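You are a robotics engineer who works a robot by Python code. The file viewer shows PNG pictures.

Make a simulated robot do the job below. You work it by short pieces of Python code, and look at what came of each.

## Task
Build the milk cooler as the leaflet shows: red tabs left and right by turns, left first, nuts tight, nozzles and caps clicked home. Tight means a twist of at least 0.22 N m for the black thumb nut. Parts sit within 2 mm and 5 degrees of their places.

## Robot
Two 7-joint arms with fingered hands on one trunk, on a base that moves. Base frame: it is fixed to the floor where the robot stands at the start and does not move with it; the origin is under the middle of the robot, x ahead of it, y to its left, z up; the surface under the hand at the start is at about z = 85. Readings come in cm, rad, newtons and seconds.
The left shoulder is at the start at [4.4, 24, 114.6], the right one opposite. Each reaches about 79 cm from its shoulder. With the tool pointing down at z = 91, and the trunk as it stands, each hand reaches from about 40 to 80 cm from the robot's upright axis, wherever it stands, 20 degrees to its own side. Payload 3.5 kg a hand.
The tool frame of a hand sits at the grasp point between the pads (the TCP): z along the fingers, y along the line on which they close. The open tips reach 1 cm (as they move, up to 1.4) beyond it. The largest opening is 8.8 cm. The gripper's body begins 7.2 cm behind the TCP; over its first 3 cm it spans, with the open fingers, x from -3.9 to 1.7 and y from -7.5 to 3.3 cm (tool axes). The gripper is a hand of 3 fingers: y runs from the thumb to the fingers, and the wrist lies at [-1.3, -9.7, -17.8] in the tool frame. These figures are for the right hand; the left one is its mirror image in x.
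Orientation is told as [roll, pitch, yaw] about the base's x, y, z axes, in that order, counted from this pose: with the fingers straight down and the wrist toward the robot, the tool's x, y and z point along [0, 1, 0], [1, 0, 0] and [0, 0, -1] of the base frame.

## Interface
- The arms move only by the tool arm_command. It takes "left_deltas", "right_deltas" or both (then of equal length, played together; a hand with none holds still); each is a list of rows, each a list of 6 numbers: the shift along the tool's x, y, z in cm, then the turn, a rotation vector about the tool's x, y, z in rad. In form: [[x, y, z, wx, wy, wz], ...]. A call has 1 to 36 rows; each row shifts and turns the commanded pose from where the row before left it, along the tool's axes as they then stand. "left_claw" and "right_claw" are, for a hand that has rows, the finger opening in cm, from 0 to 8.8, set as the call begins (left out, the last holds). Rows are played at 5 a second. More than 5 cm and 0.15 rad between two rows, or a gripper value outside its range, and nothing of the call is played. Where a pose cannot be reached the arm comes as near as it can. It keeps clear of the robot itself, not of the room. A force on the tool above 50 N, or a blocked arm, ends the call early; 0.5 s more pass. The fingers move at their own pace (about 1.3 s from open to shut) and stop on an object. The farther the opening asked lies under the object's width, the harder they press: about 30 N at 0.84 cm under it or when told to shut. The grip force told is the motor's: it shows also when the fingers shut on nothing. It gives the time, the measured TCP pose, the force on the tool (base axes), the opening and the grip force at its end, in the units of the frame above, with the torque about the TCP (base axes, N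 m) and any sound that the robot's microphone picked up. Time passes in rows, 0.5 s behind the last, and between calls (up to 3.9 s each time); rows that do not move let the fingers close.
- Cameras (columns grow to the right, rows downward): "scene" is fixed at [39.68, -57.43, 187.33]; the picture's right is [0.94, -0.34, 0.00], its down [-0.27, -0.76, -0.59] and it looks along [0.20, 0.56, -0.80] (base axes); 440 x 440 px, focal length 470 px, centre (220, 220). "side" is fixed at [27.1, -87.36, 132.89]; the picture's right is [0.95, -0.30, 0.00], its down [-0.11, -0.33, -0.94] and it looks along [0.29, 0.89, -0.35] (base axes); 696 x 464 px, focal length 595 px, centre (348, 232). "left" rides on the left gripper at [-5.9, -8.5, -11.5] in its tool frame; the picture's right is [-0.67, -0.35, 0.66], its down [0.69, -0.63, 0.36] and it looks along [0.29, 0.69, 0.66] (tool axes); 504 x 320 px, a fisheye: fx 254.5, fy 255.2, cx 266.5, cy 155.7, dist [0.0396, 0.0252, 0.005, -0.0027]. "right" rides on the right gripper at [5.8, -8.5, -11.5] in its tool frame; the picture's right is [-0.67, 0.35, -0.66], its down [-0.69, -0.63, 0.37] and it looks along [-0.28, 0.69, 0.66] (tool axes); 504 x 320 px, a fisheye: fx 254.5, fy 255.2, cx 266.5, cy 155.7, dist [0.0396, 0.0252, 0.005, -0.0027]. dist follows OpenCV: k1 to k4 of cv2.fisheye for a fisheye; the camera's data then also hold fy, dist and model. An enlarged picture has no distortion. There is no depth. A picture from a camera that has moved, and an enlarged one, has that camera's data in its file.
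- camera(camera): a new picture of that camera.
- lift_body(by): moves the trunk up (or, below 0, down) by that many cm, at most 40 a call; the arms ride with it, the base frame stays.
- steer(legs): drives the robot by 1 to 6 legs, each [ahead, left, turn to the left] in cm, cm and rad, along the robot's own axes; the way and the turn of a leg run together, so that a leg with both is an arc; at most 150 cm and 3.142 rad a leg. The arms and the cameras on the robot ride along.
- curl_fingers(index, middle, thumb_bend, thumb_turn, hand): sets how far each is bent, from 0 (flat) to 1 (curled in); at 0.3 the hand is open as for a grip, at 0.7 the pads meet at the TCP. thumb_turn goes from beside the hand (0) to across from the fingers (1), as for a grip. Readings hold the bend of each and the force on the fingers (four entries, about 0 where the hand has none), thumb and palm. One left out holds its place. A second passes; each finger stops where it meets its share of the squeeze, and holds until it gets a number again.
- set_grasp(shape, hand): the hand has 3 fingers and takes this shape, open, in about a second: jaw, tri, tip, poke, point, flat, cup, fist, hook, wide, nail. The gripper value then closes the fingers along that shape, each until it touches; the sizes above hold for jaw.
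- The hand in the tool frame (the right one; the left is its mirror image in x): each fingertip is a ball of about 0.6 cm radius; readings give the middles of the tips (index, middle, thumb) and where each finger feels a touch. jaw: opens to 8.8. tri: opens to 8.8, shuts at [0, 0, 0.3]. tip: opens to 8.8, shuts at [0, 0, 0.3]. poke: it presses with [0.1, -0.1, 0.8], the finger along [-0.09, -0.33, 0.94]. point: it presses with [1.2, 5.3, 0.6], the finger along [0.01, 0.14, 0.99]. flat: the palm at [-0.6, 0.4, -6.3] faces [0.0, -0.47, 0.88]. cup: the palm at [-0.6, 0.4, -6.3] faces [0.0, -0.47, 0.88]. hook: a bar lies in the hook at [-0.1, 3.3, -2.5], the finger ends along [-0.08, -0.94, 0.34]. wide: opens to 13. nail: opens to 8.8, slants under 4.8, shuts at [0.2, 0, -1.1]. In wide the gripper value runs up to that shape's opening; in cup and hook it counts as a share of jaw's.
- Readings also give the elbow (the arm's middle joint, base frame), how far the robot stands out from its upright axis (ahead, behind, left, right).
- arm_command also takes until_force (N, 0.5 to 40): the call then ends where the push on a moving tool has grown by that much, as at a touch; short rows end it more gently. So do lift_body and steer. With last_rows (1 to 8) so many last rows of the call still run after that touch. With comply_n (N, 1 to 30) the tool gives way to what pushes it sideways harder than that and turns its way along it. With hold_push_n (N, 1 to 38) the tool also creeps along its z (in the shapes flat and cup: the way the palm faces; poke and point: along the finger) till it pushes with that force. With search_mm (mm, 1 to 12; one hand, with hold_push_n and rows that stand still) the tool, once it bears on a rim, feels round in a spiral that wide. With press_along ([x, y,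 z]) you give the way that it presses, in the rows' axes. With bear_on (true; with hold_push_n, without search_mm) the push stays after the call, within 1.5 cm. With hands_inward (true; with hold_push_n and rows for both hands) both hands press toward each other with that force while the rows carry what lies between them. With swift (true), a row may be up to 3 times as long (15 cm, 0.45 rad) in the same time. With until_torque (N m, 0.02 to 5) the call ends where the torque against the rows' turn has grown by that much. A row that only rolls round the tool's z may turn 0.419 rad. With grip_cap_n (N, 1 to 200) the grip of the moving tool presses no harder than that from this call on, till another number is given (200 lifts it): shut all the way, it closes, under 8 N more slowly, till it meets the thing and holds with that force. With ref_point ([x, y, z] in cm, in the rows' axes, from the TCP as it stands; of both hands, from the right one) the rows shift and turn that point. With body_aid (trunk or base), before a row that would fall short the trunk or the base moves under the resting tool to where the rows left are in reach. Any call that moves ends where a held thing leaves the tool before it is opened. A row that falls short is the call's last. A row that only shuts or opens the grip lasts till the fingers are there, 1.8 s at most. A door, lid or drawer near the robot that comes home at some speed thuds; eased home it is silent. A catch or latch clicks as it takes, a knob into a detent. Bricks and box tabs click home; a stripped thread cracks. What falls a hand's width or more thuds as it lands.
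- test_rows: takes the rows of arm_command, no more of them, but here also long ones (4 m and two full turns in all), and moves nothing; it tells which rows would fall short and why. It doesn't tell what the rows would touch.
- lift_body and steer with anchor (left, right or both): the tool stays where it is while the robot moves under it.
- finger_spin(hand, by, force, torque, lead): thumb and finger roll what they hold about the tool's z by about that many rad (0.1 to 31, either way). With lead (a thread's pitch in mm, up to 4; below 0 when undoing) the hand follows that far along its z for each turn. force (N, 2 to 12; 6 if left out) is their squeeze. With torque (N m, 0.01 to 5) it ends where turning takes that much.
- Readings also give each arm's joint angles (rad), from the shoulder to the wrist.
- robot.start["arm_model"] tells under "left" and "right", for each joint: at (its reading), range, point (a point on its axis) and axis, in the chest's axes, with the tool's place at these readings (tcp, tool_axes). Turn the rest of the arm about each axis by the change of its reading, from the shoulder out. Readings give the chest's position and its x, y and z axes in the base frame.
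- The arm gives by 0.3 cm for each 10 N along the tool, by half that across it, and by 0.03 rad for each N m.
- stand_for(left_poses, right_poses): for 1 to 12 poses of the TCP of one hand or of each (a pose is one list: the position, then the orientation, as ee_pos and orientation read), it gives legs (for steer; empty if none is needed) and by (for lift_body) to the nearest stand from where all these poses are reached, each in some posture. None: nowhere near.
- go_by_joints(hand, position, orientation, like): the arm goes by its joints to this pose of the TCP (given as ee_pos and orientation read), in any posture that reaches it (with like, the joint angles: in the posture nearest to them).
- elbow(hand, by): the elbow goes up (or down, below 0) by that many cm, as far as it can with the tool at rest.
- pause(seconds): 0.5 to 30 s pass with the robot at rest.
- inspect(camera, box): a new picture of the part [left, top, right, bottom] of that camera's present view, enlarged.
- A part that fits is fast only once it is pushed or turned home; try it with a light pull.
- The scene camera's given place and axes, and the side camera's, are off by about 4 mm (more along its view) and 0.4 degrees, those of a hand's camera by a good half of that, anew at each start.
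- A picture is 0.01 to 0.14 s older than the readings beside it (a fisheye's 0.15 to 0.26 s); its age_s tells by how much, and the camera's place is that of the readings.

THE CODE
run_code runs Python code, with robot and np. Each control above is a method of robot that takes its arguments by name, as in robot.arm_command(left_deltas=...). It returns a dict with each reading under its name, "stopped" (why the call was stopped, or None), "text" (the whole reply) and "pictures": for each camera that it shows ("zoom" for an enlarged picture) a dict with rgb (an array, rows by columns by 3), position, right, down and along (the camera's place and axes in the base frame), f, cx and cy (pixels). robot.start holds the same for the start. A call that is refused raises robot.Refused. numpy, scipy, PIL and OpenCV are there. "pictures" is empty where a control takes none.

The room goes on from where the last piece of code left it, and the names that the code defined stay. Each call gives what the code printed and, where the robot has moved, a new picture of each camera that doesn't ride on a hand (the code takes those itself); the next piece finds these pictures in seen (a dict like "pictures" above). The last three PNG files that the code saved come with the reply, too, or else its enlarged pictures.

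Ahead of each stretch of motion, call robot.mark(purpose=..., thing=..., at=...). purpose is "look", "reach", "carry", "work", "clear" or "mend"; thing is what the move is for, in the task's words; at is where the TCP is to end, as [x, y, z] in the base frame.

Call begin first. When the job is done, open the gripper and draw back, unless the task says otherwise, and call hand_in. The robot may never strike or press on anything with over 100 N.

Request:
begin()

```text
The code runs in /workdir/runs/start0.
time_s: 0.0
left_ee_pos: [34.3, 44.65, 120.19]
left_orientation: [-0.002, -0.001, -0.002]
left_force: [0.1, 0.1, 0.2]
left_moment: [0.0, 0.02, 0.05]
left_finger_gap: 8.77
left_gripper_force: 0.0
left_shape: jaw
left_bend: [0.3, 0.3, 0.3, 0.97]
left_finger forces: [0.0, 0.0, 0.1, 0.0, 0.1, 0.1]
left_fingertips: [[-0.5, 4.93, 0.17], [0.88, 5.01, 0.33], [0.02, -5.05, 0.13]]
left_joint angles: [-0.398, 1.635, 1.309, 1.957, 2.414, -2.028, 1.07]
left_elbow: [3.81, 53.98, 119.5]
right_ee_pos: [33.82, 5.72, 122.12]
right_orientation: [0.0, 0.003, 0.0]
right_force: [-0.4, -0.7, 0.5]
right_moment: [0.03, -0.01, 0.05]
right_finger_gap: 8.76
right_gripper_force: 0.0
right_shape: jaw
right_bend: [0.3, 0.3, 0.3, 0.97]
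right_finger forces: [0.0, 0.0, 0.1, 0.1, 0.0, 0.0]
right_fingertips: [[0.46, 4.92, 0.15], [-0.89, 4.93, 0.29], [0.06, -4.99, 0.04]]
right_joint angles: [2.58, 0.705, -1.407, 1.888, -1.894, 1.85, -1.993]
right_elbow: [25.15, -24.65, 141.63]
trunk travel left (down, up): [-22.5, 23.0]
robot x, y, heading: [0.12, 0.2, -0.004]
stands out: [40.6, 23.0, 60.6, 30.6]
chest position: [1.51, 0.18, 114.74]
chest axes: [[0.9899, -0.0003, -0.1416], [0.0, 1.0, -0.0018], [0.1416, 0.0018, 0.9899]]
at 0 s; pictures: scene, side
```

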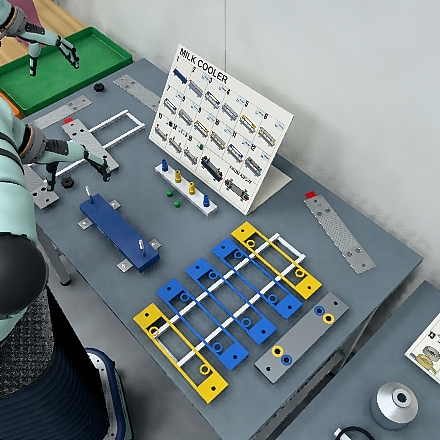

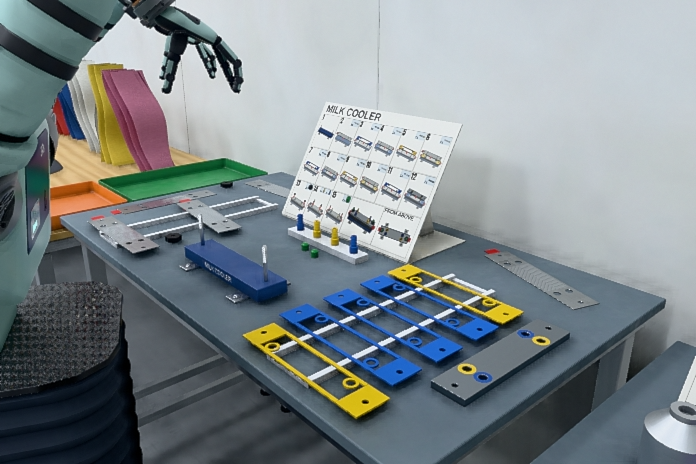

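```python
from PIL import Image
import numpy as np
def sv(p,name,scale=1):
    im=Image.fromarray(np.asarray(p['rgb']).astype(np.uint8))
    if scale!=1: im=im.resize((int(im.width*scale),int(im.height*scale)),Image.LANCZOS)
    im.save(name)
r=robot.inspect(camera='side',box=[280,95,470,265])
print(r.keys()); print(r['text']); print({k:(v if k!='rgb' else v.shape) for k,v in r['pictures']['zoom'].items()})
sv(r['pictures']['zoom'],'a.png')
r=robot.inspect(camera='scene',box=[140,35,300,220])
sv(r['pictures']['zoom'],'b.png')
print(robot.start.keys())
print(robot.start['arm_model'])
```

```text
dict_keys(['stopped', 'text', '2.73 times; it has an f, cx and cy of its own', 'pictures'])
2.73 times; it has an f, cx and cy of its own
{'position': array([ 27.1 , -87.36, 132.89]), 'right': array([ 0.9525, -0.3045,  0.    ]), 'down': array([-0.1067, -0.3337, -0.9366]), 'along': array([ 0.2852,  0.8921, -0.3503]), 'f': 1623.1, 'cx': 274.3, 'cy': 373.9, 'age_s': 0.074, 'rgb': (464, 696, 3)}
dict_keys(['stopped', 'text', 'time_s', 'left_ee_pos', 'left_orientation', 'left_force', 'left_moment', 'left_finger_gap', 'left_gripper_force', 'left_shape', 'left_bend', 'left_finger forces', 'left_fingertips', 'left_joint angles', 'left_elbow', 'right_ee_pos', 'right_orientation', 'right_force', 'right_moment', 'right_finger_gap', 'right_gripper_force', 'right_shape', 'right_bend', 'right_finger forces', 'right_fingertips', 'right_joint angles', 'right_elbow', 'trunk travel left (down, up)', 'robot x, y, heading', 'stands out', 'chest position', 'chest axes', 'pictures', 'arm_model'])
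{'left': {'at': [-0.39759, 1.63468, 1.30882, 1.95704, 2.41309, -2.02825, 1.07076], 'range': [[-1.15192, 2.96706], [-0.40143, 2.56563], [-2.56563, 2.56563], [0.03491, 2.51327], [-2.86234, 2.86234], [-2.86234, 2.86234], [-3.00197, 3.00197]], 'point': [[3.77, 17.1, 0.13], [3.0, 23.79, 0.29], [2.17, 32.75, 1.03], [1.99, 53.64, 5.09], [7.81, 52.76, 12.67], [19.29, 45.29, 26.45], [23.2, 45.29, 22.58]], 'axis': [[0.0008, -0.9548, -0.2972], [0.9226, 0.1153, -0.368], [0.091, -0.9924, -0.0828], [0.7942, 0.1225, -0.5952], [-0.5909, 0.3846, -0.7092], [-0.8906, -0.4142, -0.1879], [-0.7096, -0.0016, 0.7046]], 'slides': [False, False, False, False, False, False, False], 'tcp': [31.42, 44.06, 10.23], 'tool_axes': [[0.0005, 1.0, 0.0028], [0.9898, -0.0009, 0.1427], [0.1427, 0.0027, -0.9898]]}, 'right': {'at': [2.57907, 0.70546, -1.40761, 1.88775, -1.89386, 1.85092, -1.99264], 'range': [[-1.15192, 2.96706], [-0.40143, 2.56563], [-2.56563, 2.56563], [0.03491, 2.51327], [-2.86234, 2.86234], [-2.86234, 2.86234], [-3.00197, 3.00197]], 'point': [[3.78, -17.51, 0.07], [4.83, -23.17, 3.57], [9.25, -24.51, 11.34], [19.75, -24.78, 29.84], [20.36, -15.28, 31.01], [18.69, 3.88, 28.22], [22.59, 3.9, 24.35]], 'axis': [[-0.0003, -0.9559, 0.2938], [0.8469, -0.1565, -0.5082], [0.4885, -0.1486, 0.8598], [-0.8698, -0.0043, 0.4934], [-0.0861, 0.986, -0.1432], [-0.2029, 0.3572, -0.9117], [0.709, 0.003, -0.7052]], 'slides': [False, False, False, False, False, False, False], 'tcp': [30.8, 5.22, 12.0], 'tool_axes': [[-0.001, 1.0, 0.0032], [0.9899, 0.0006, 0.1418], [0.1418, 0.0033, -0.9899]]}}
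at 0 s; pictures: a.png, b.png
```

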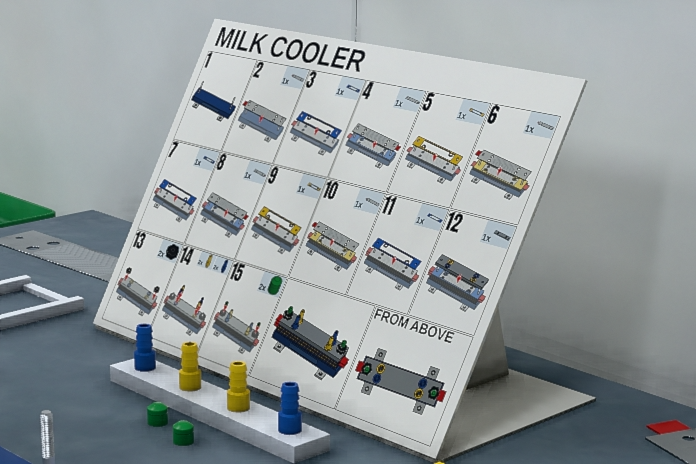

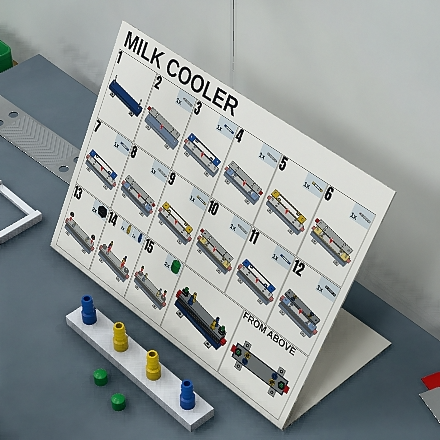

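```python
def zoom(cam,box,name=None,scale=1):
    r=robot.inspect(camera=cam,box=list(box))
    p=r['pictures']['zoom']
    if name: sv(p,name,scale)
    return p
zoom('side',[312,112,396,168],'a.png',1.7)
zoom('side',[375,118,459,174],'b.png',1.7)
zoom('side',[295,145,379,201],'c.png',1.7)
```

```text
at 0 s; pictures: a.png, b.png, c.png
```

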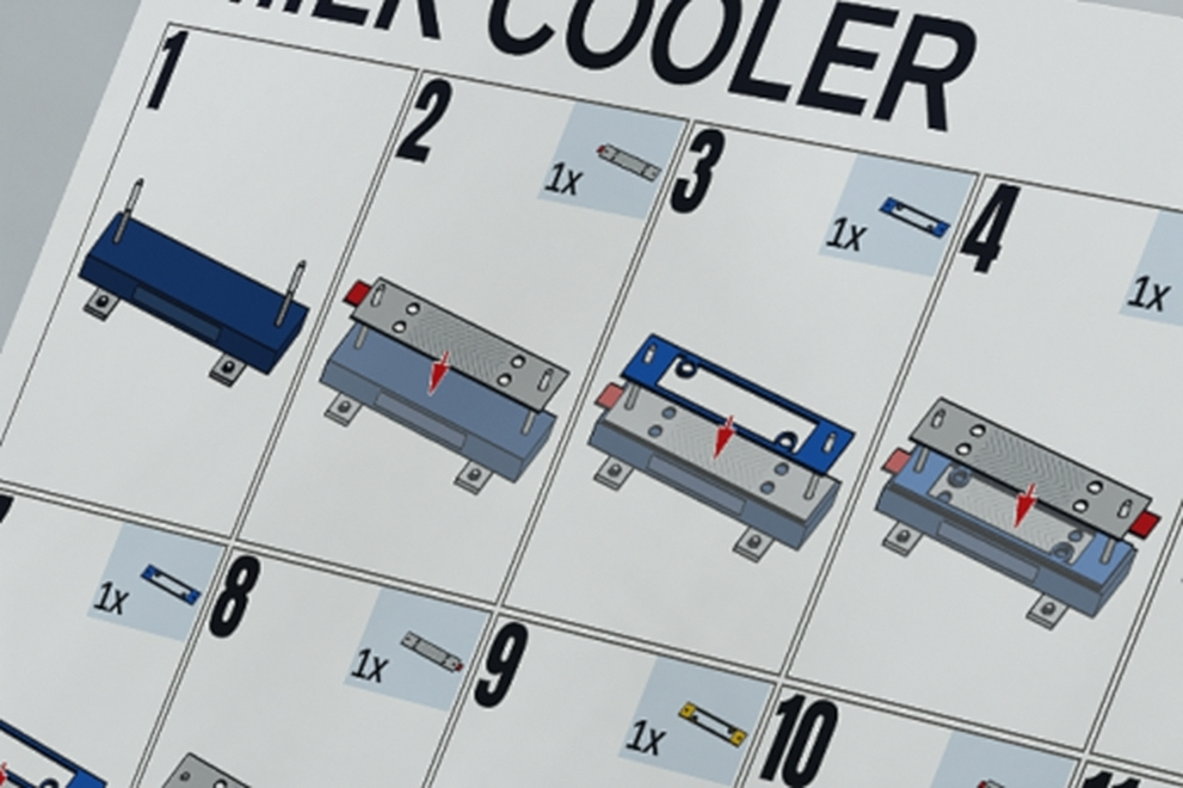

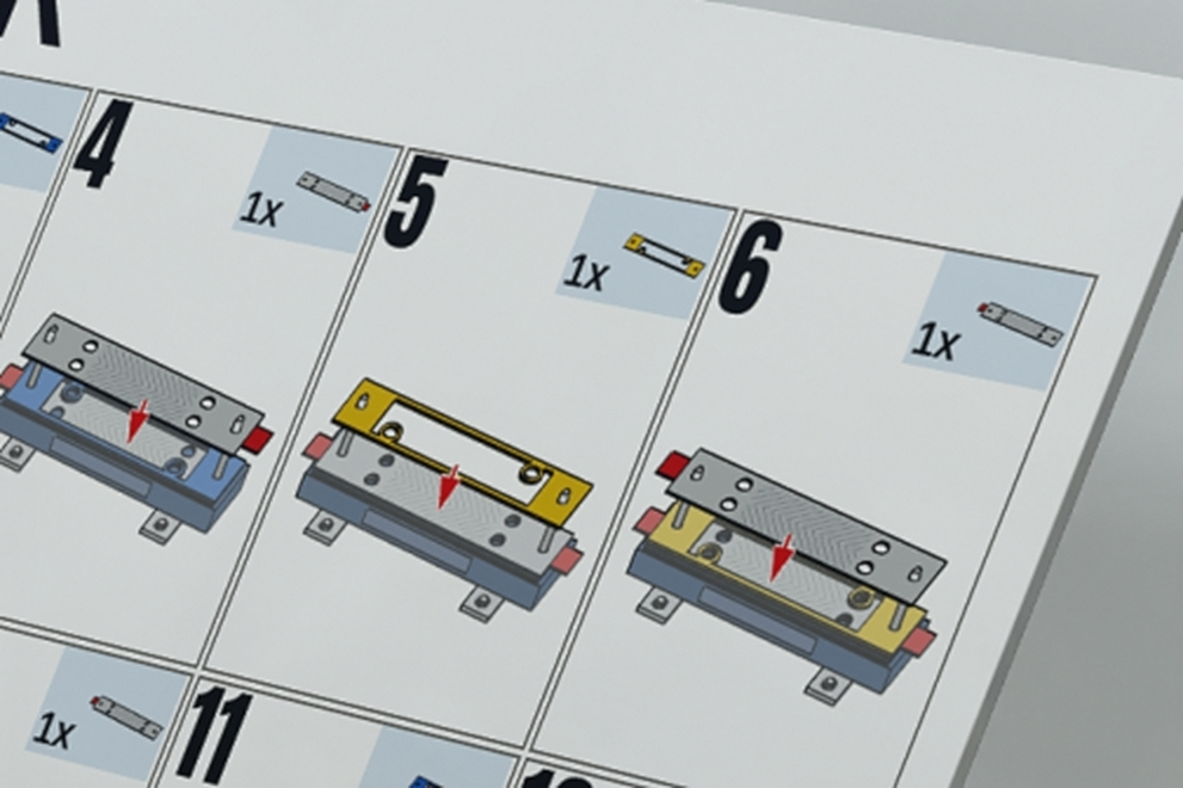

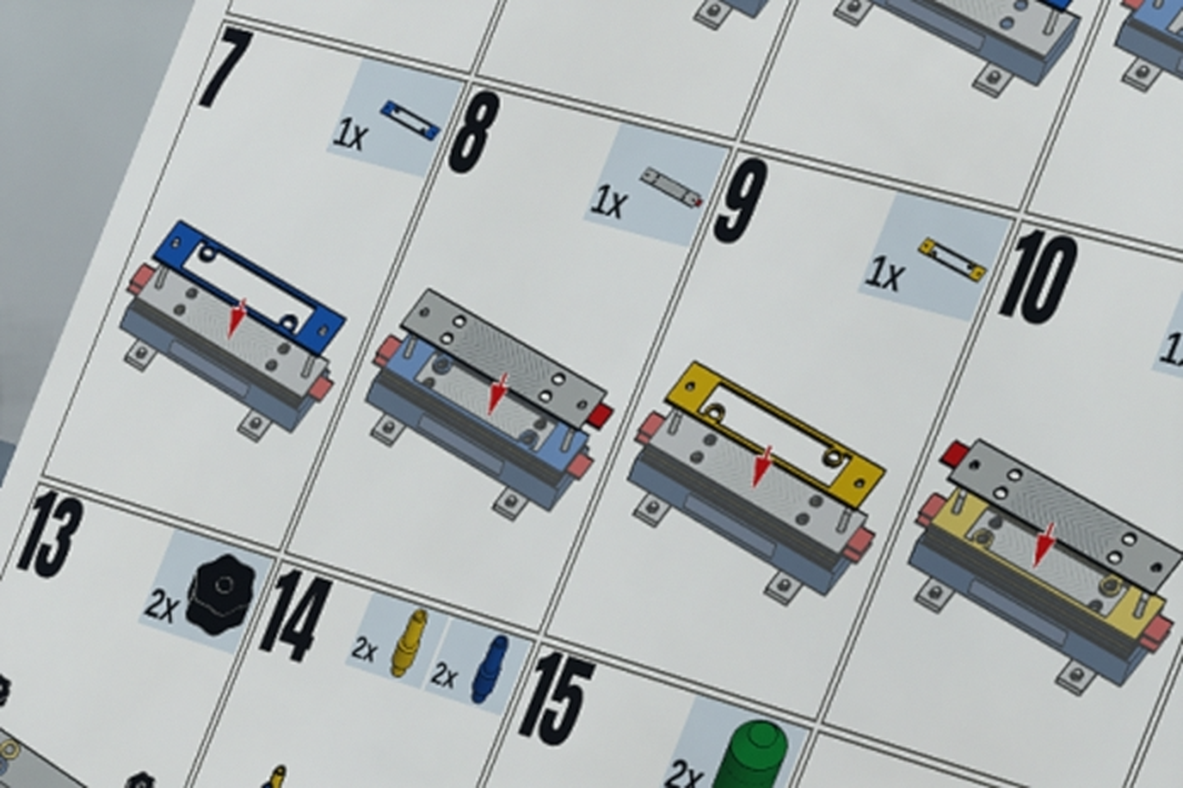

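```python
zoom('side',[358,155,442,211],'a.png',1.7)
zoom('side',[280,178,364,234],'b.png',1.7)
zoom('side',[342,195,432,255],'c.png',1.7)
```

```text
at 0 s; pictures: a.png, b.png, c.png
```

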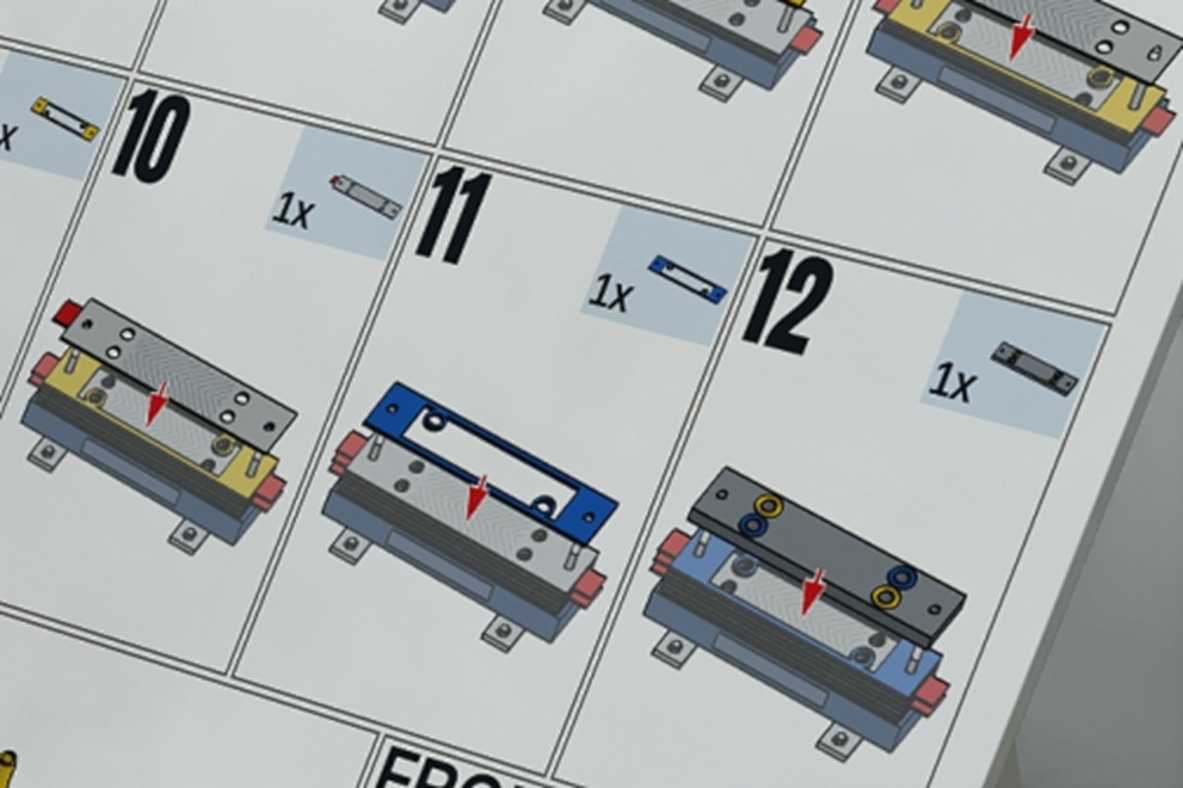

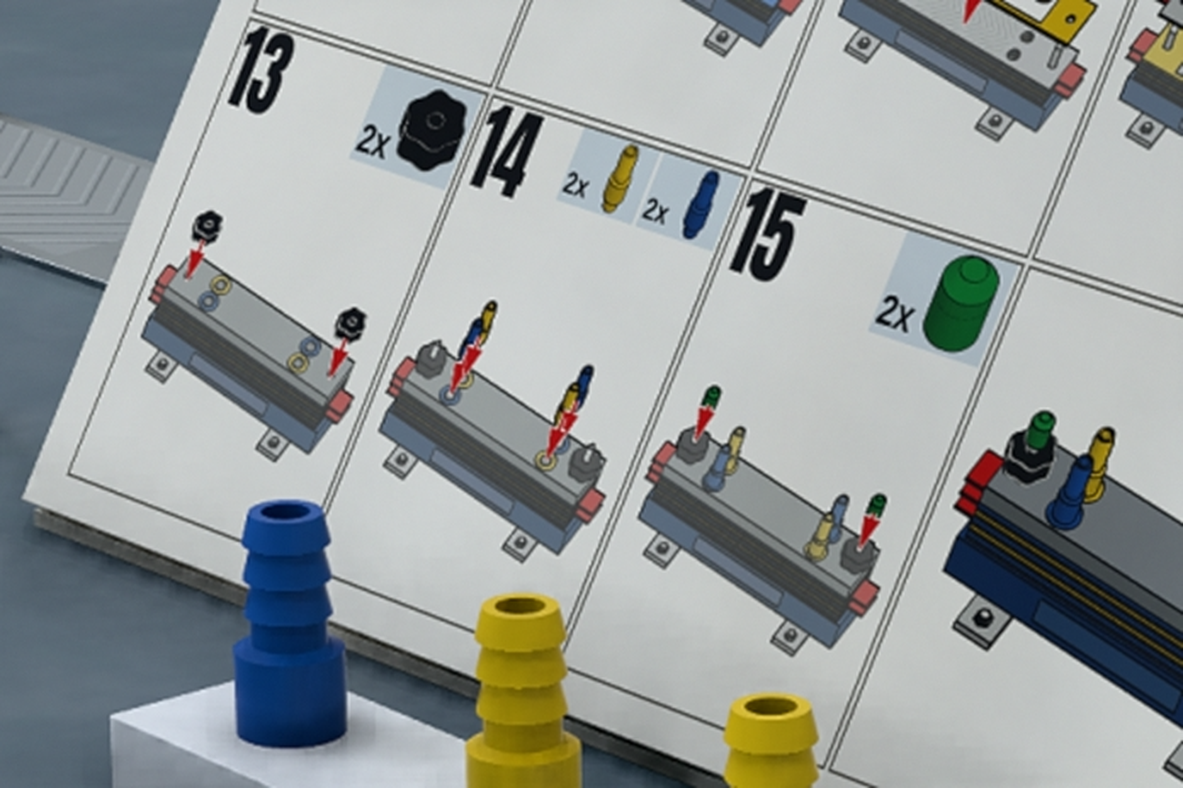

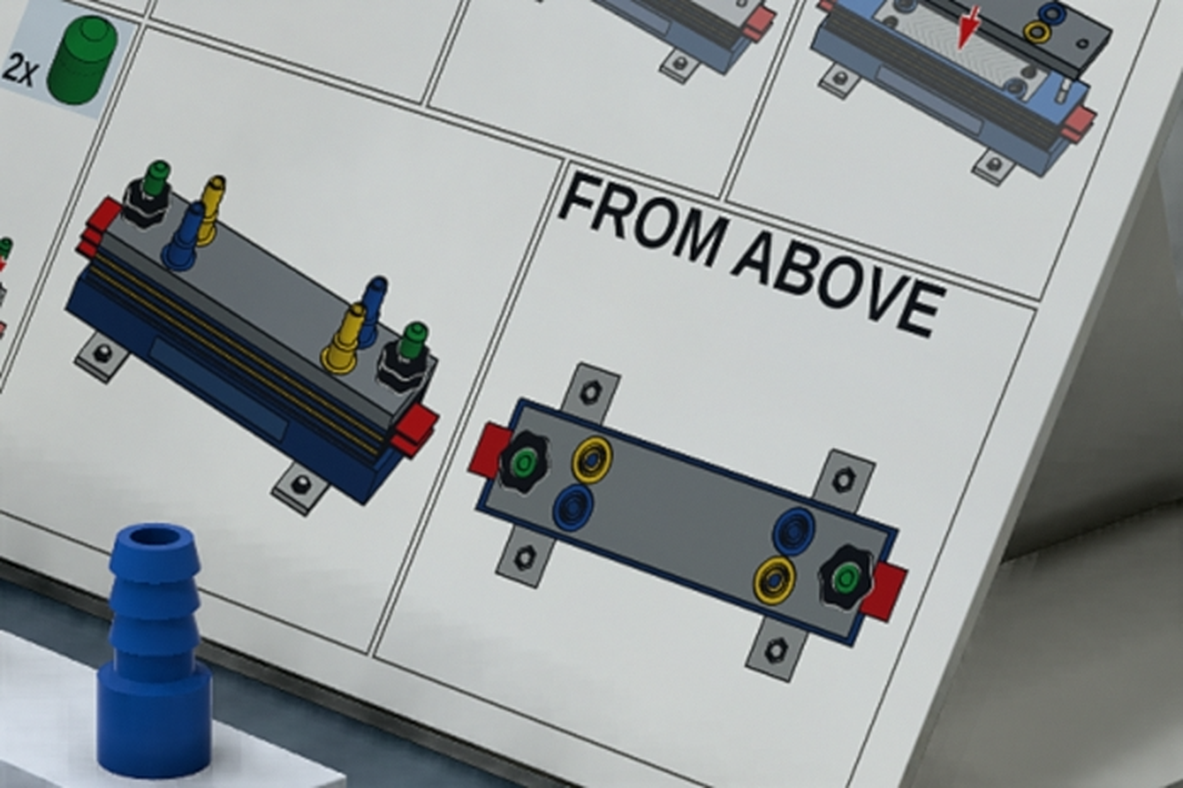

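```python
zoom('scene',[0,60,170,230],'a.png',2.5)
zoom('scene',[60,150,230,320],'b.png',2.5)
zoom('scene',[125,180,385,440],'c.png',2.5)
```

```text
at 0 s; pictures: a.png, b.png, c.png
```

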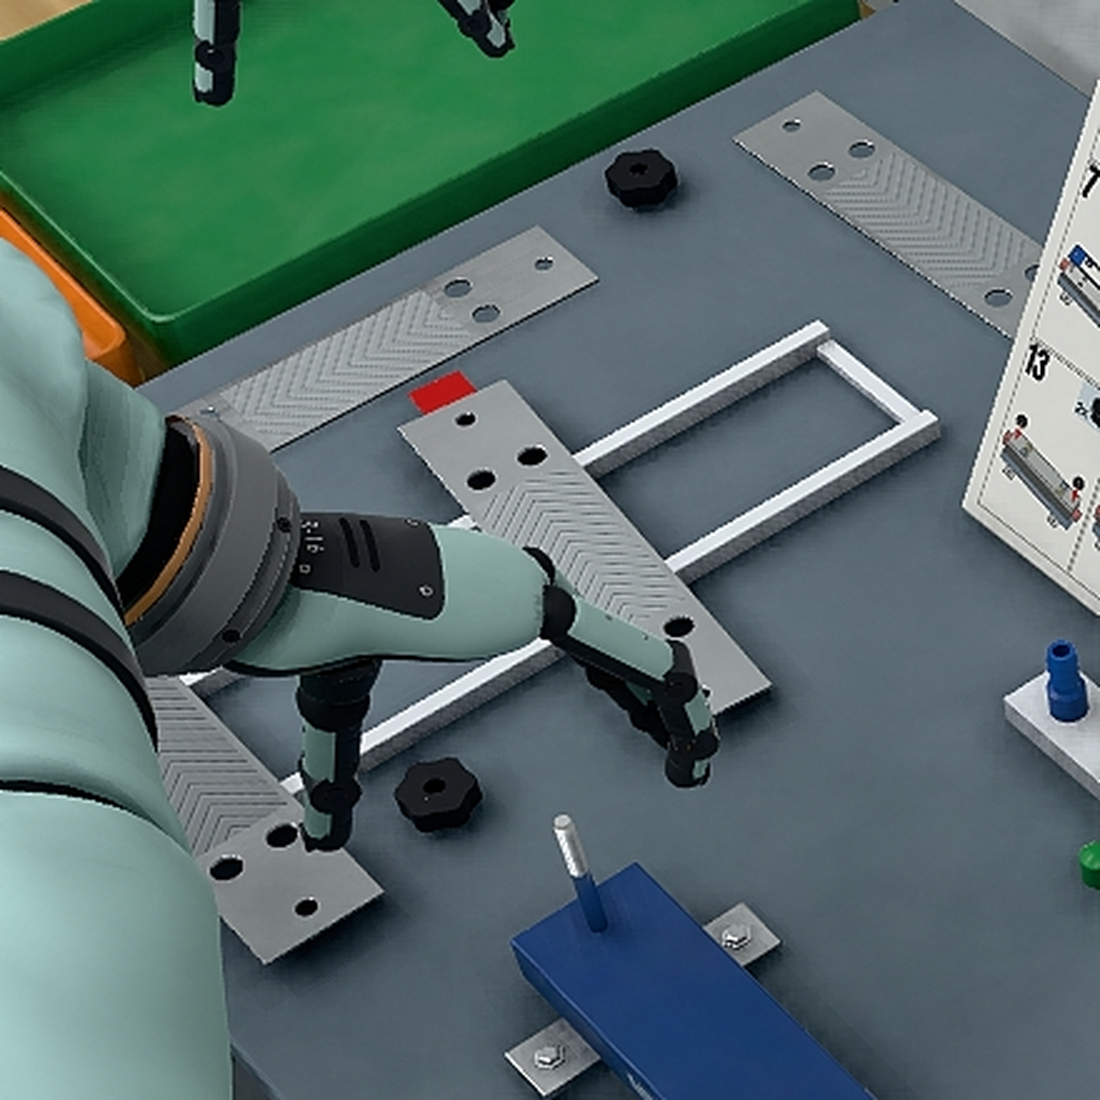

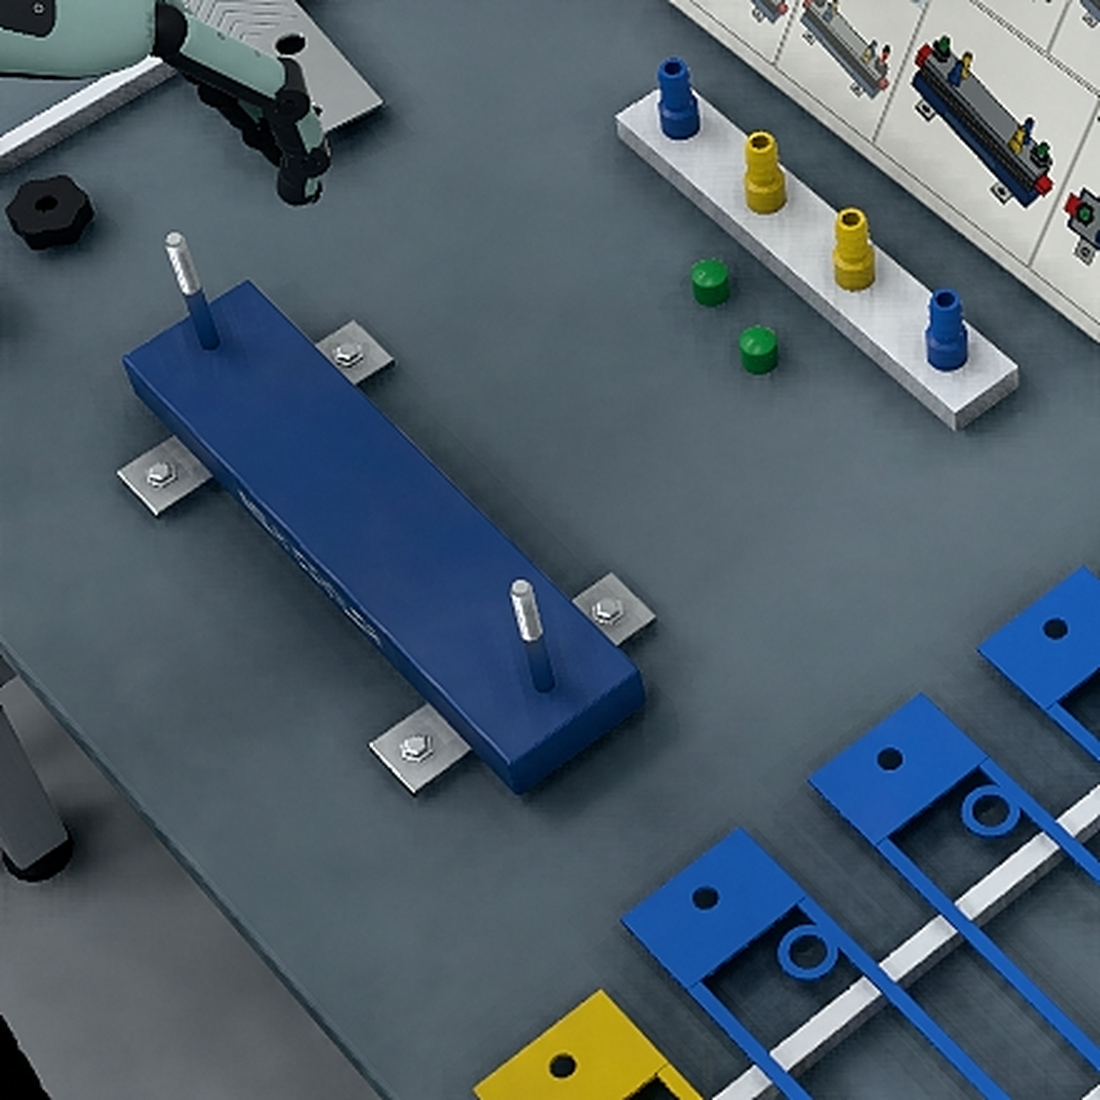

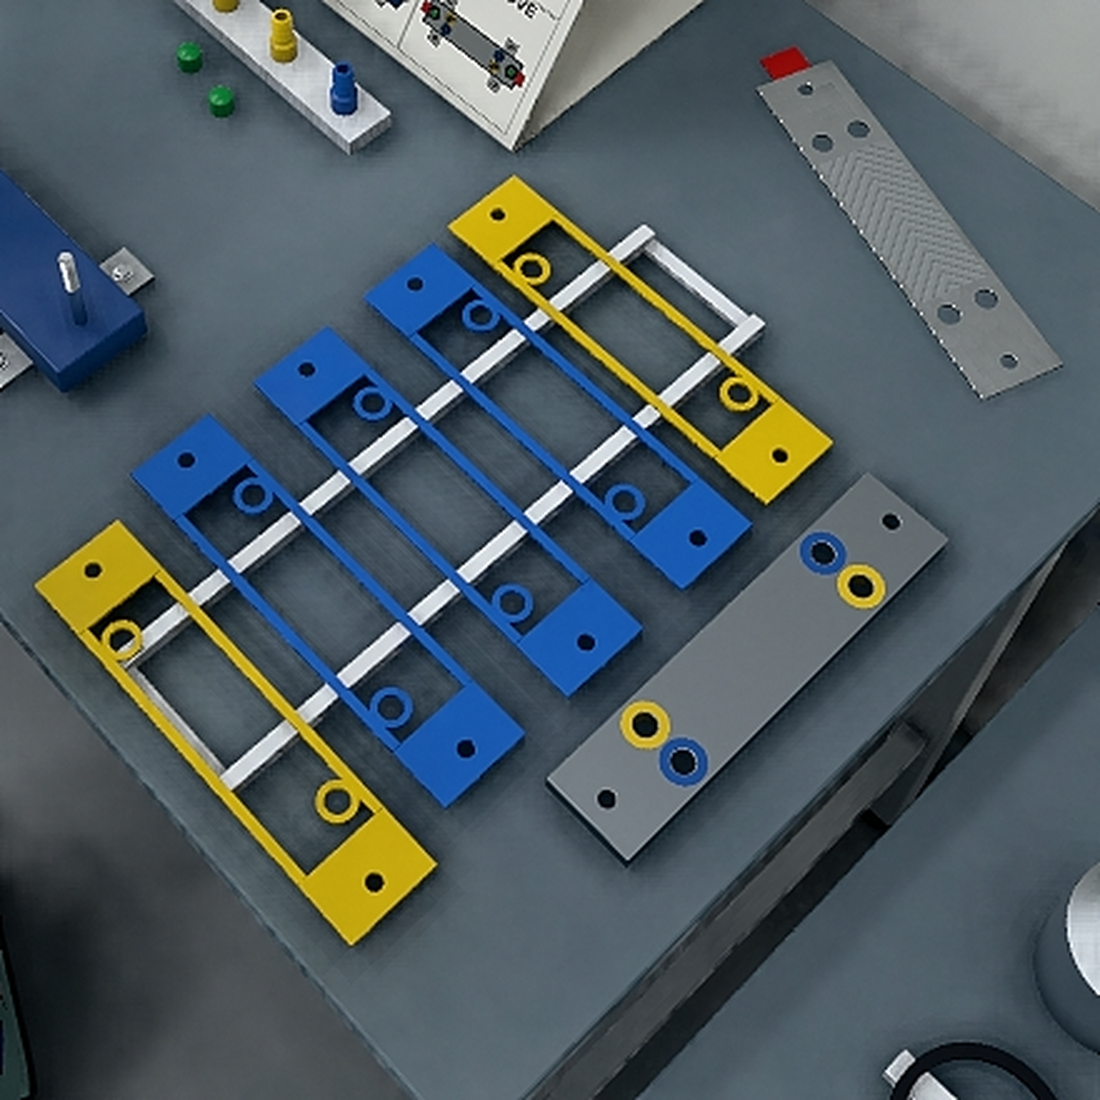

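```python
zoom('side',[80,150,305,300],'a.png',1.8)
zoom('side',[170,195,380,335],'b.png',1.8)
zoom('side',[235,220,610,464],'c.png',1.8)
```

```text
at 0 s; pictures: a.png, b.png, c.png
```

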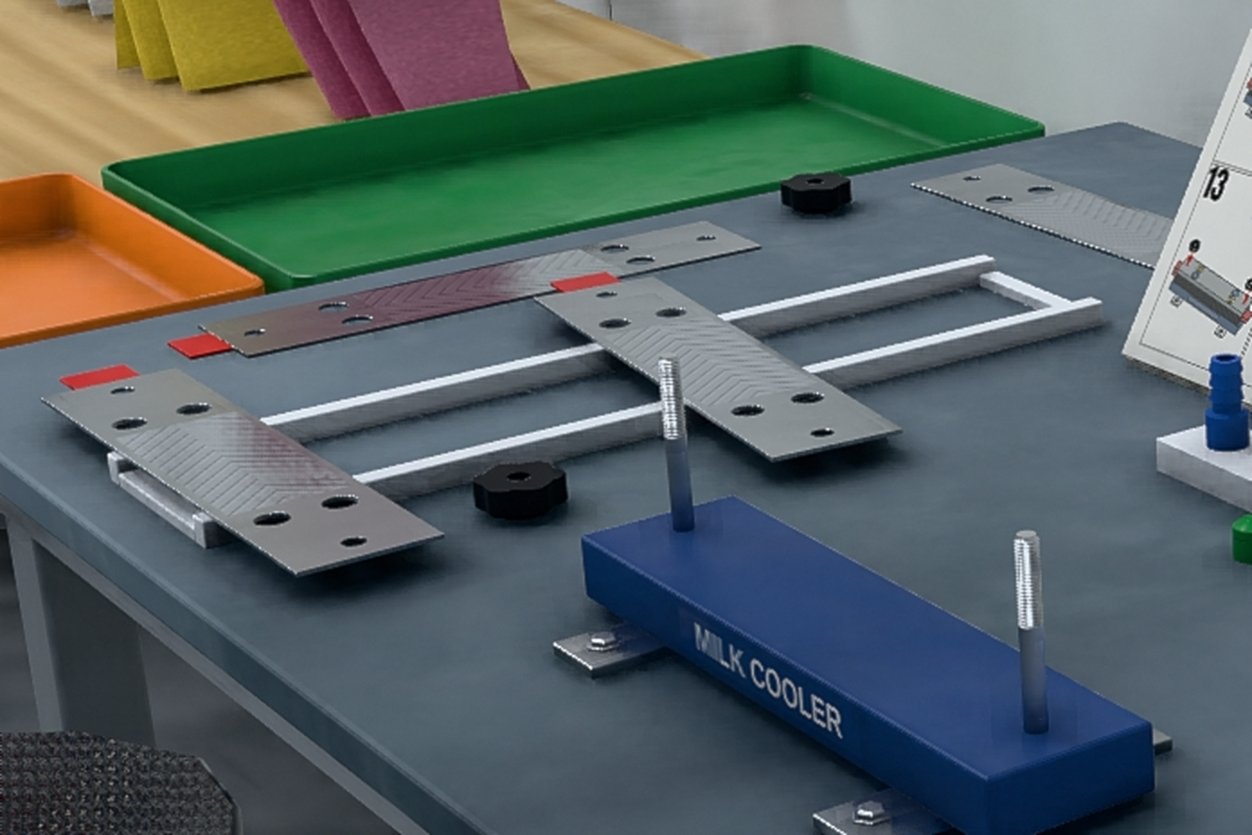

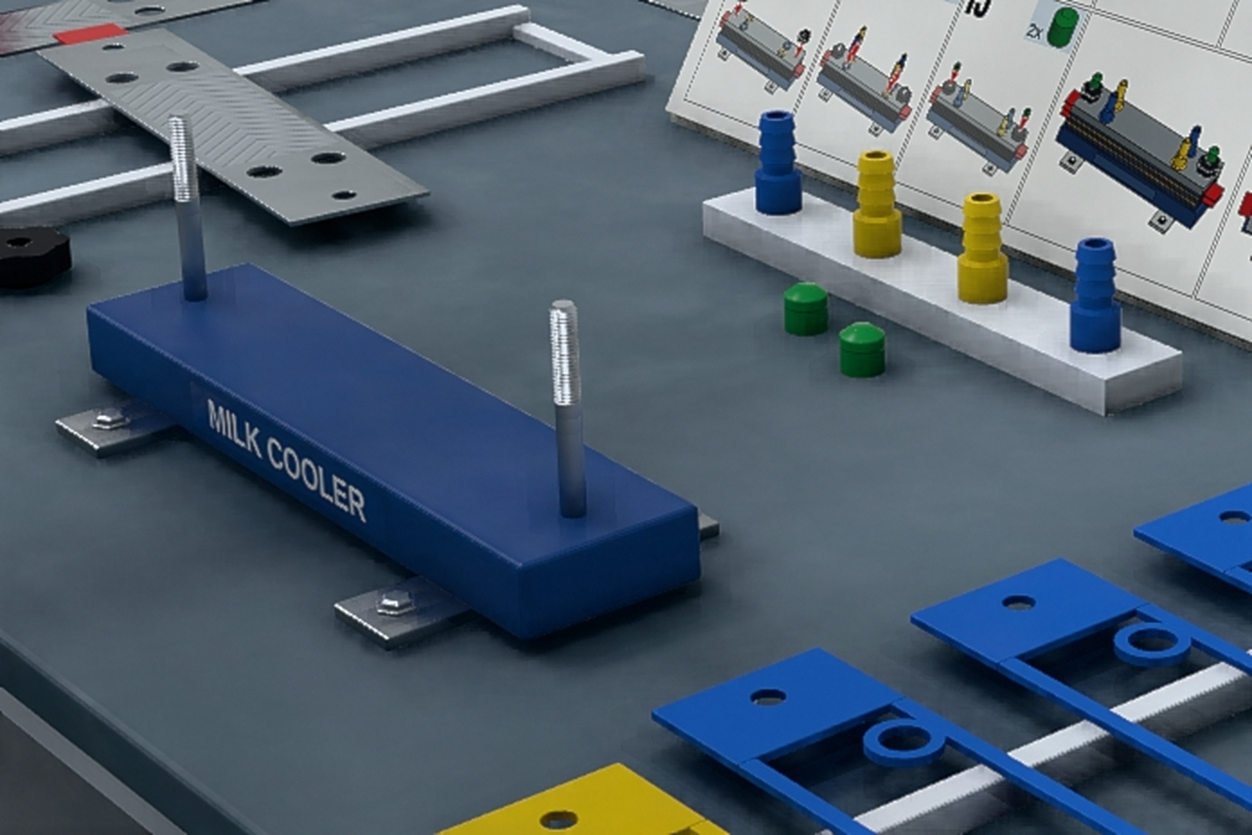

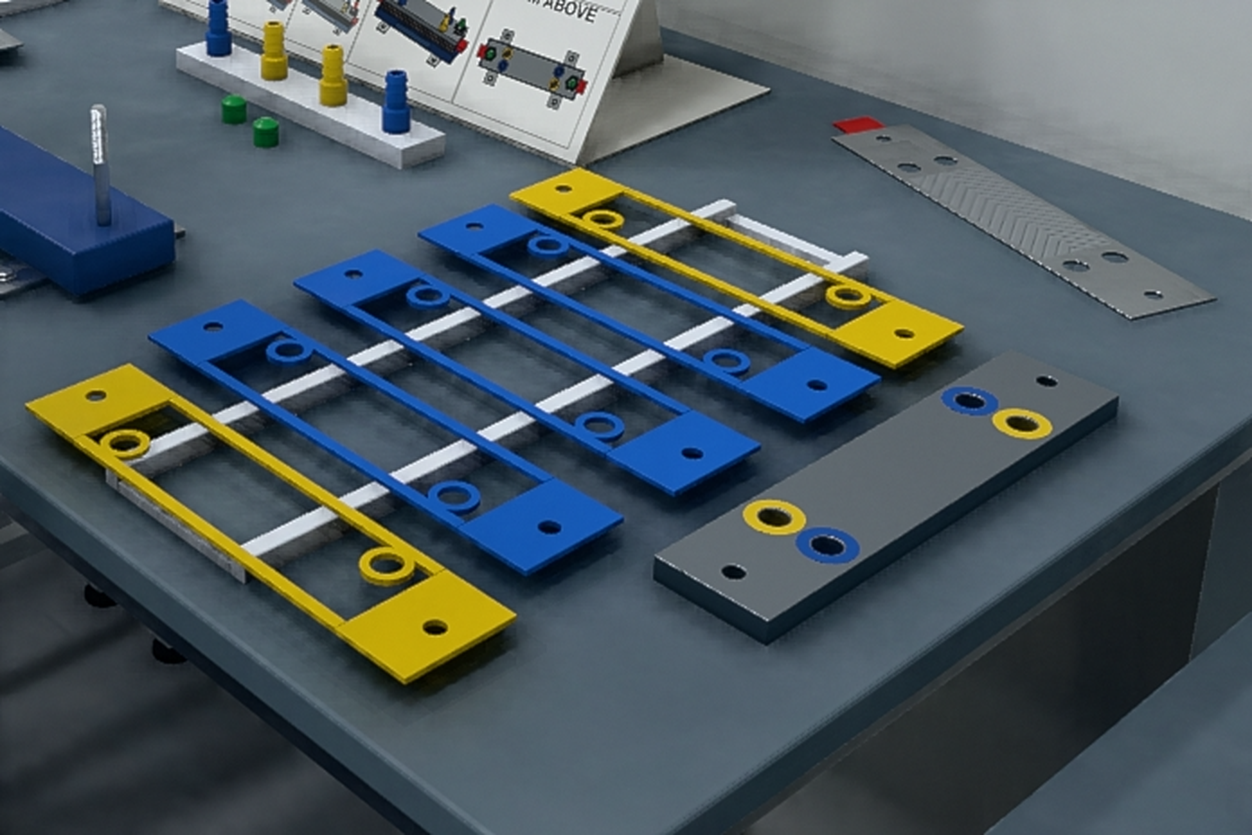

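```python
import time, cv2, scipy
t=time.time()
for cam in ['scene','side']:
    p=robot.start['pictures'][cam]
    print({k:(v if k!='rgb' else v.shape) for k,v in p.items()})
p=zoom('scene',[100,100,173,173]);print({k:(v if k!='rgb' else v.shape) for k,v in p.items()})
p=zoom('scene',[100,100,160,160]);print({k:(v if k!='rgb' else v.shape) for k,v in p.items()})
p=zoom('scene',[100,100,210,210]);print({k:(v if k!='rgb' else v.shape) for k,v in p.items()})
p=zoom('side',[100,100,216,177]);print({k:(v if k!='rgb' else v.shape) for k,v in p.items()})
print(time.time()-t)
for c in ['left','right']:
    r=robot.camera(camera=c); p=r['pictures'][c]
    print(r['text']);print({k:(v if k!='rgb' else v.shape) for k,v in p.items()})
    sv(p,c+'.png',2)
```

```text
{'position': array([ 39.68, -57.43, 187.33]), 'right': array([ 0.9417, -0.3364,  0.    ]), 'down': array([-0.2707, -0.7577, -0.5939]), 'along': array([ 0.1998,  0.5592, -0.8046]), 'f': 469.7, 'cx': 220.0, 'cy': 220.0, 'age_s': 0.099, 'rgb': (440, 440, 3)}
{'position': array([ 27.1 , -87.36, 132.89]), 'right': array([ 0.9525, -0.3045,  0.    ]), 'down': array([-0.1067, -0.3337, -0.9366]), 'along': array([ 0.2852,  0.8921, -0.3503]), 'f': 594.7, 'cx': 348.0, 'cy': 232.0, 'age_s': 0.074, 'rgb': (464, 696, 3)}
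{'position': array([ 39.68, -57.43, 187.33]), 'right': array([ 0.9417, -0.3364,  0.    ]), 'down': array([-0.2707, -0.7577, -0.5939]), 'along': array([ 0.1998,  0.5592, -0.8046]), 'f': 2831.1, 'cx': 723.3, 'cy': 723.3, 'age_s': 0.099, 'rgb': (440, 440, 3)}
{'position': array([ 39.68, -57.43, 187.33]), 'right': array([ 0.9417, -0.3364,  0.    ]), 'down': array([-0.2707, -0.7577, -0.5939]), 'along': array([ 0.1998,  0.5592, -0.8046]), 'f': 3444.5, 'cx': 880.0, 'cy': 880.0, 'age_s': 0.099, 'rgb': (440, 440, 3)}
{'position': array([ 39.68, -57.43, 187.33]), 'right': array([ 0.9417, -0.3364,  0.    ]), 'down': array([-0.2707, -0.7577, -0.5939]), 'along': array([ 0.1998,  0.5592, -0.8046]), 'f': 1878.8, 'cx': 480.0, 'cy': 480.0, 'age_s': 0.099, 'rgb': (440, 440, 3)}
{'position': array([ 27.1 , -87.36, 132.89]), 'right': array([ 0.9525, -0.3045,  0.    ]), 'down': array([-0.1067, -0.3337, -0.9366]), 'along': array([ 0.2852,  0.8921, -0.3503]), 'f': 3568.0, 'cx': 1488.0, 'cy': 793.0, 'age_s': 0.074, 'rgb': (464, 696, 3)}
2.630671739578247
taken
{'position': array([ 25.66,  38.72, 131.48]), 'right': array([-0.3491, -0.6702, -0.6549]), 'down': array([-0.6289,  0.6857, -0.3664]), 'along': array([ 0.6946,  0.2839, -0.6609]), 'f': 254.5, 'cx': 266.5, 'cy': 155.7, 'fy': 255.2, 'dist': array([ 0.0396,  0.0252,  0.005 , -0.0027]), 'model': 'fisheye', 'age_s': 0.177, 'rgb': (320, 504, 3)}
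taken
{'position': array([ 25.37,  11.34, 133.59]), 'right': array([ 0.3497, -0.669 ,  0.6558]), 'down': array([-0.6295, -0.6863, -0.3644]), 'along': array([ 0.6939, -0.2854, -0.6611]), 'f': 254.5, 'cx': 266.5, 'cy': 155.7, 'fy': 255.2, 'dist': array([ 0.0396,  0.0252,  0.005 , -0.0027]), 'model': 'fisheye', 'age_s': 0.167, 'rgb': (320, 504, 3)}
at 0 s; pictures: left.png, right.png
```

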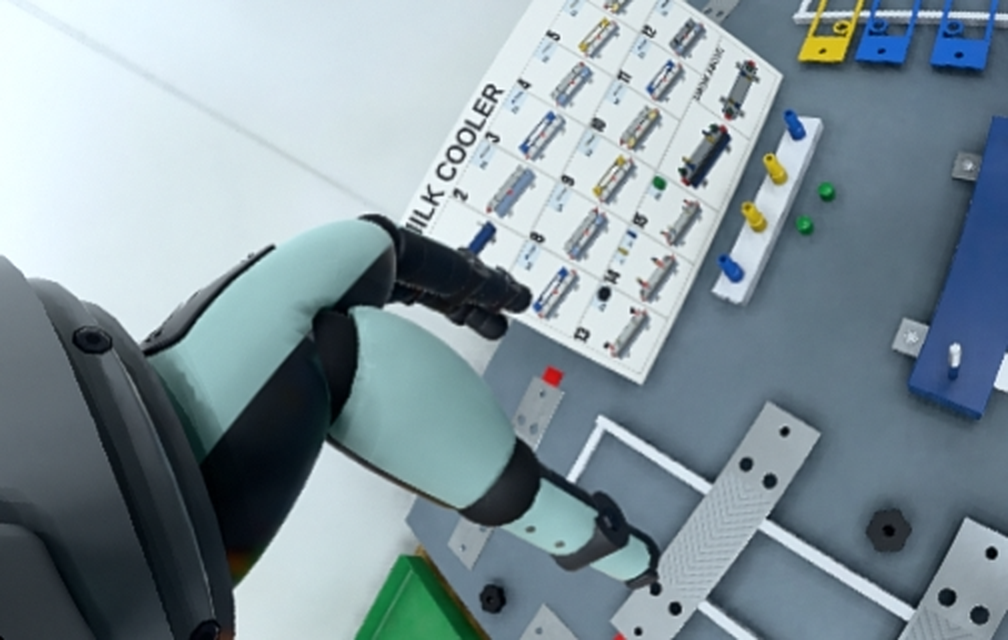

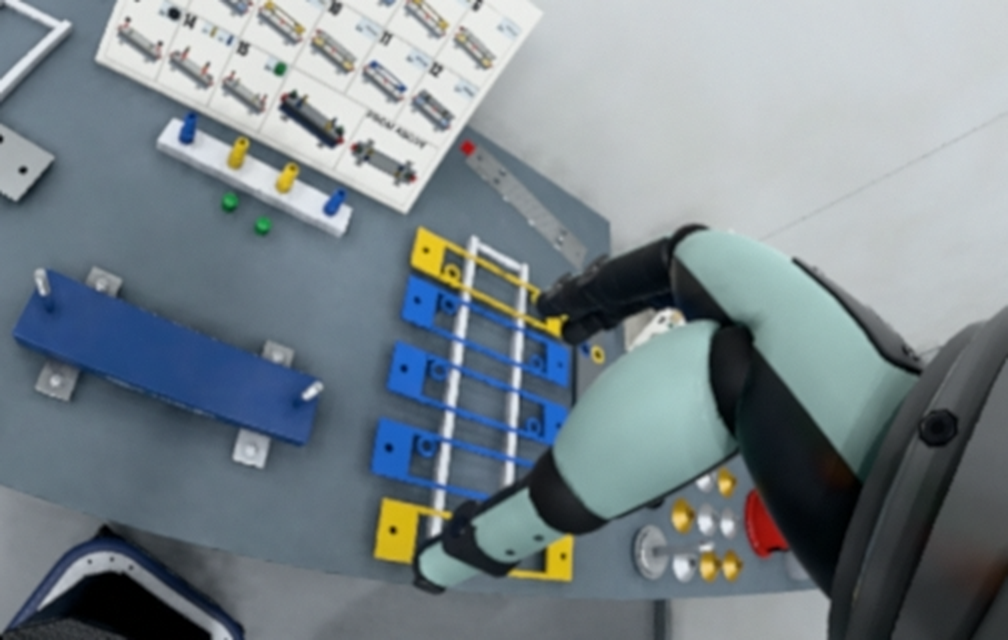

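```python
from scipy.spatial.transform import Rotation as Rot
from scipy.optimize import least_squares
from scipy import ndimage as ndi
import pickle
def mosaic(cam,box=None):
    p0=robot.start['pictures'][cam]
    H,W=p0['rgb'].shape[:2]
    tw,th=(80,80) if cam=='scene' else (120,80)
    s=W/tw
    if box is None: box=[0,0,W,H]
    l,t,r_,b=box
    def offs(a,b,tw,W,step):
        a=int(np.floor(a/step)*step); o=[]
        x=a
        while True:
            x=min(x,W-tw); o.append(x)
            if x+tw>=b or x+tw>=W: break
            x+=tw
        return o
    xs=offs(max(l,0),r_,tw,W,10); ys=offs(max(t,0),b,th,H,10)
    ox,oy=xs[0],ys[0]
    M=np.zeros((int(round((ys[-1]+th-oy)*s))+1,int(round((xs[-1]+tw-ox)*s))+1,3),np.uint8)
    for y in ys:
        for x in xs:
            p=zoom(cam,[x,y,x+tw,y+th])
            X=int(round((x-ox)*s));Y=int(round((y-oy)*s))
            M[Y:Y+H,X:X+W]=p['rgb']
    q={k:p0[k] for k in ['position','right','down','along']}
    q.update(rgb=M,f=p0['f']*s,cx=(p0['cx']-ox)*s,cy=(p0['cy']-oy)*s,cam=cam)
    return q
t=time.time()
M0={'scene':mosaic('scene'),'side':mosaic('side',[60,80,680,460])}
print(time.time()-t,M0['scene']['rgb'].shape,M0['side']['rgb'].shape)
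H0={c:robot.camera(camera=c)['pictures'][c] for c in ['left','right']}
def proj(p,X):
    X=np.asarray(X,float)-p['position']
    x=X@p['right'];y=X@p['down'];z=X@p['along']
    if p.get('model')=='fisheye':
        r=np.hypot(x,y)+1e-12; th=np.arctan2(r,z); k=p['dist']
        td=th*(1+k[0]*th**2+k[1]*th**4+k[2]*th**6+k[3]*th**8)
        return np.stack([p['cx']+p['f']*td*x/r,p['cy']+p['fy']*td*y/r],-1)
    return np.stack([p['cx']+p['f']*x/z,p['cy']+p['f']*y/z],-1)
def ray(p,uv):
    uv=np.asarray(uv,float)
    if p.get('model')=='fisheye':
        a=(uv[...,0]-p['cx'])/p['f'];b=(uv[...,1]-p['cy'])/p['fy'];td=np.hypot(a,b)+1e-12;k=p['dist'];th=td.copy()
        for i in range(20):
            th=td/(1+k[0]*th**2+k[1]*th**4+k[2]*th**6+k[3]*th**8)
        x=np.sin(th)*a/td;y=np.sin(th)*b/td;z=np.cos(th)
    else:
        x=(uv[...,0]-p['cx'])/p['f'];y=(uv[...,1]-p['cy'])/p['f'];z=np.ones_like(x)
    d=x[...,None]*p['right']+y[...,None]*p['down']+z[...,None]*p['along']
    return d/np.linalg.norm(d,axis=-1,keepdims=True)
def onz(p,uv,z):
    d=ray(p,uv); t=(z-p['position'][2])/d[...,2]
    return p['position']+d*t[...,None]
def tri(obs):
    A=np.zeros((3,3));b=np.zeros(3)
    for p,uv in obs:
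        d=ray(p,uv);P=np.eye(3)-np.outer(d,d);A+=P;b+=P@p['position']
    X=np.linalg.solve(A,b)
    return X,[float(np.linalg.norm(np.cross(X-p['position'],ray(p,uv)))) for p,uv in obs]
def ortho(p,x0,x1,y0,y1,z,res=0.1):
    # picture: up=+x, left=+y
    xs=np.arange(x1-res/2,x0,-res);ys=np.arange(y1-res/2,y0,-res)
    X,Y=np.meshgrid(xs,ys,indexing='ij')
    uv=proj(p,np.stack([X,Y,np.full_like(X,z)],-1))-0.5
    return cv2.remap(np.ascontiguousarray(p['rgb']),uv[...,0].astype(np.float32),uv[...,1].astype(np.float32),cv2.INTER_CUBIC)
def grid(im,x0,x1,y0,y1,res,step=10):
    im=im.copy()
    for x in np.arange(np.ceil(x0/step)*step,x1,step):
        r=int((x1-x)/res);cv2.line(im,(0,r),(im.shape[1],r),(255,255,255),1);cv2.putText(im,'%g'%x,(2,r-2),0,0.45,(255,60,60),1)
    for y in np.arange(np.ceil(y0/step)*step,y1,step):
        c=int((y1-y)/res);cv2.line(im,(c,0),(c,im.shape[0]),(255,255,255),1);cv2.putText(im,'%g'%y,(c+2,12),0,0.45,(255,60,60),1)
    return im
for c,n in [('scene','a.png'),('side','b.png')]:
    Image.fromarray(grid(ortho(M0[c],20,110,-75,75,85,0.1),20,110,-75,75,0.1)).save(n)
```

```text
34.19736957550049 (2421, 2421, 3) (2228, 3690, 3)
at 0 s; pictures: a.png, b.png
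```

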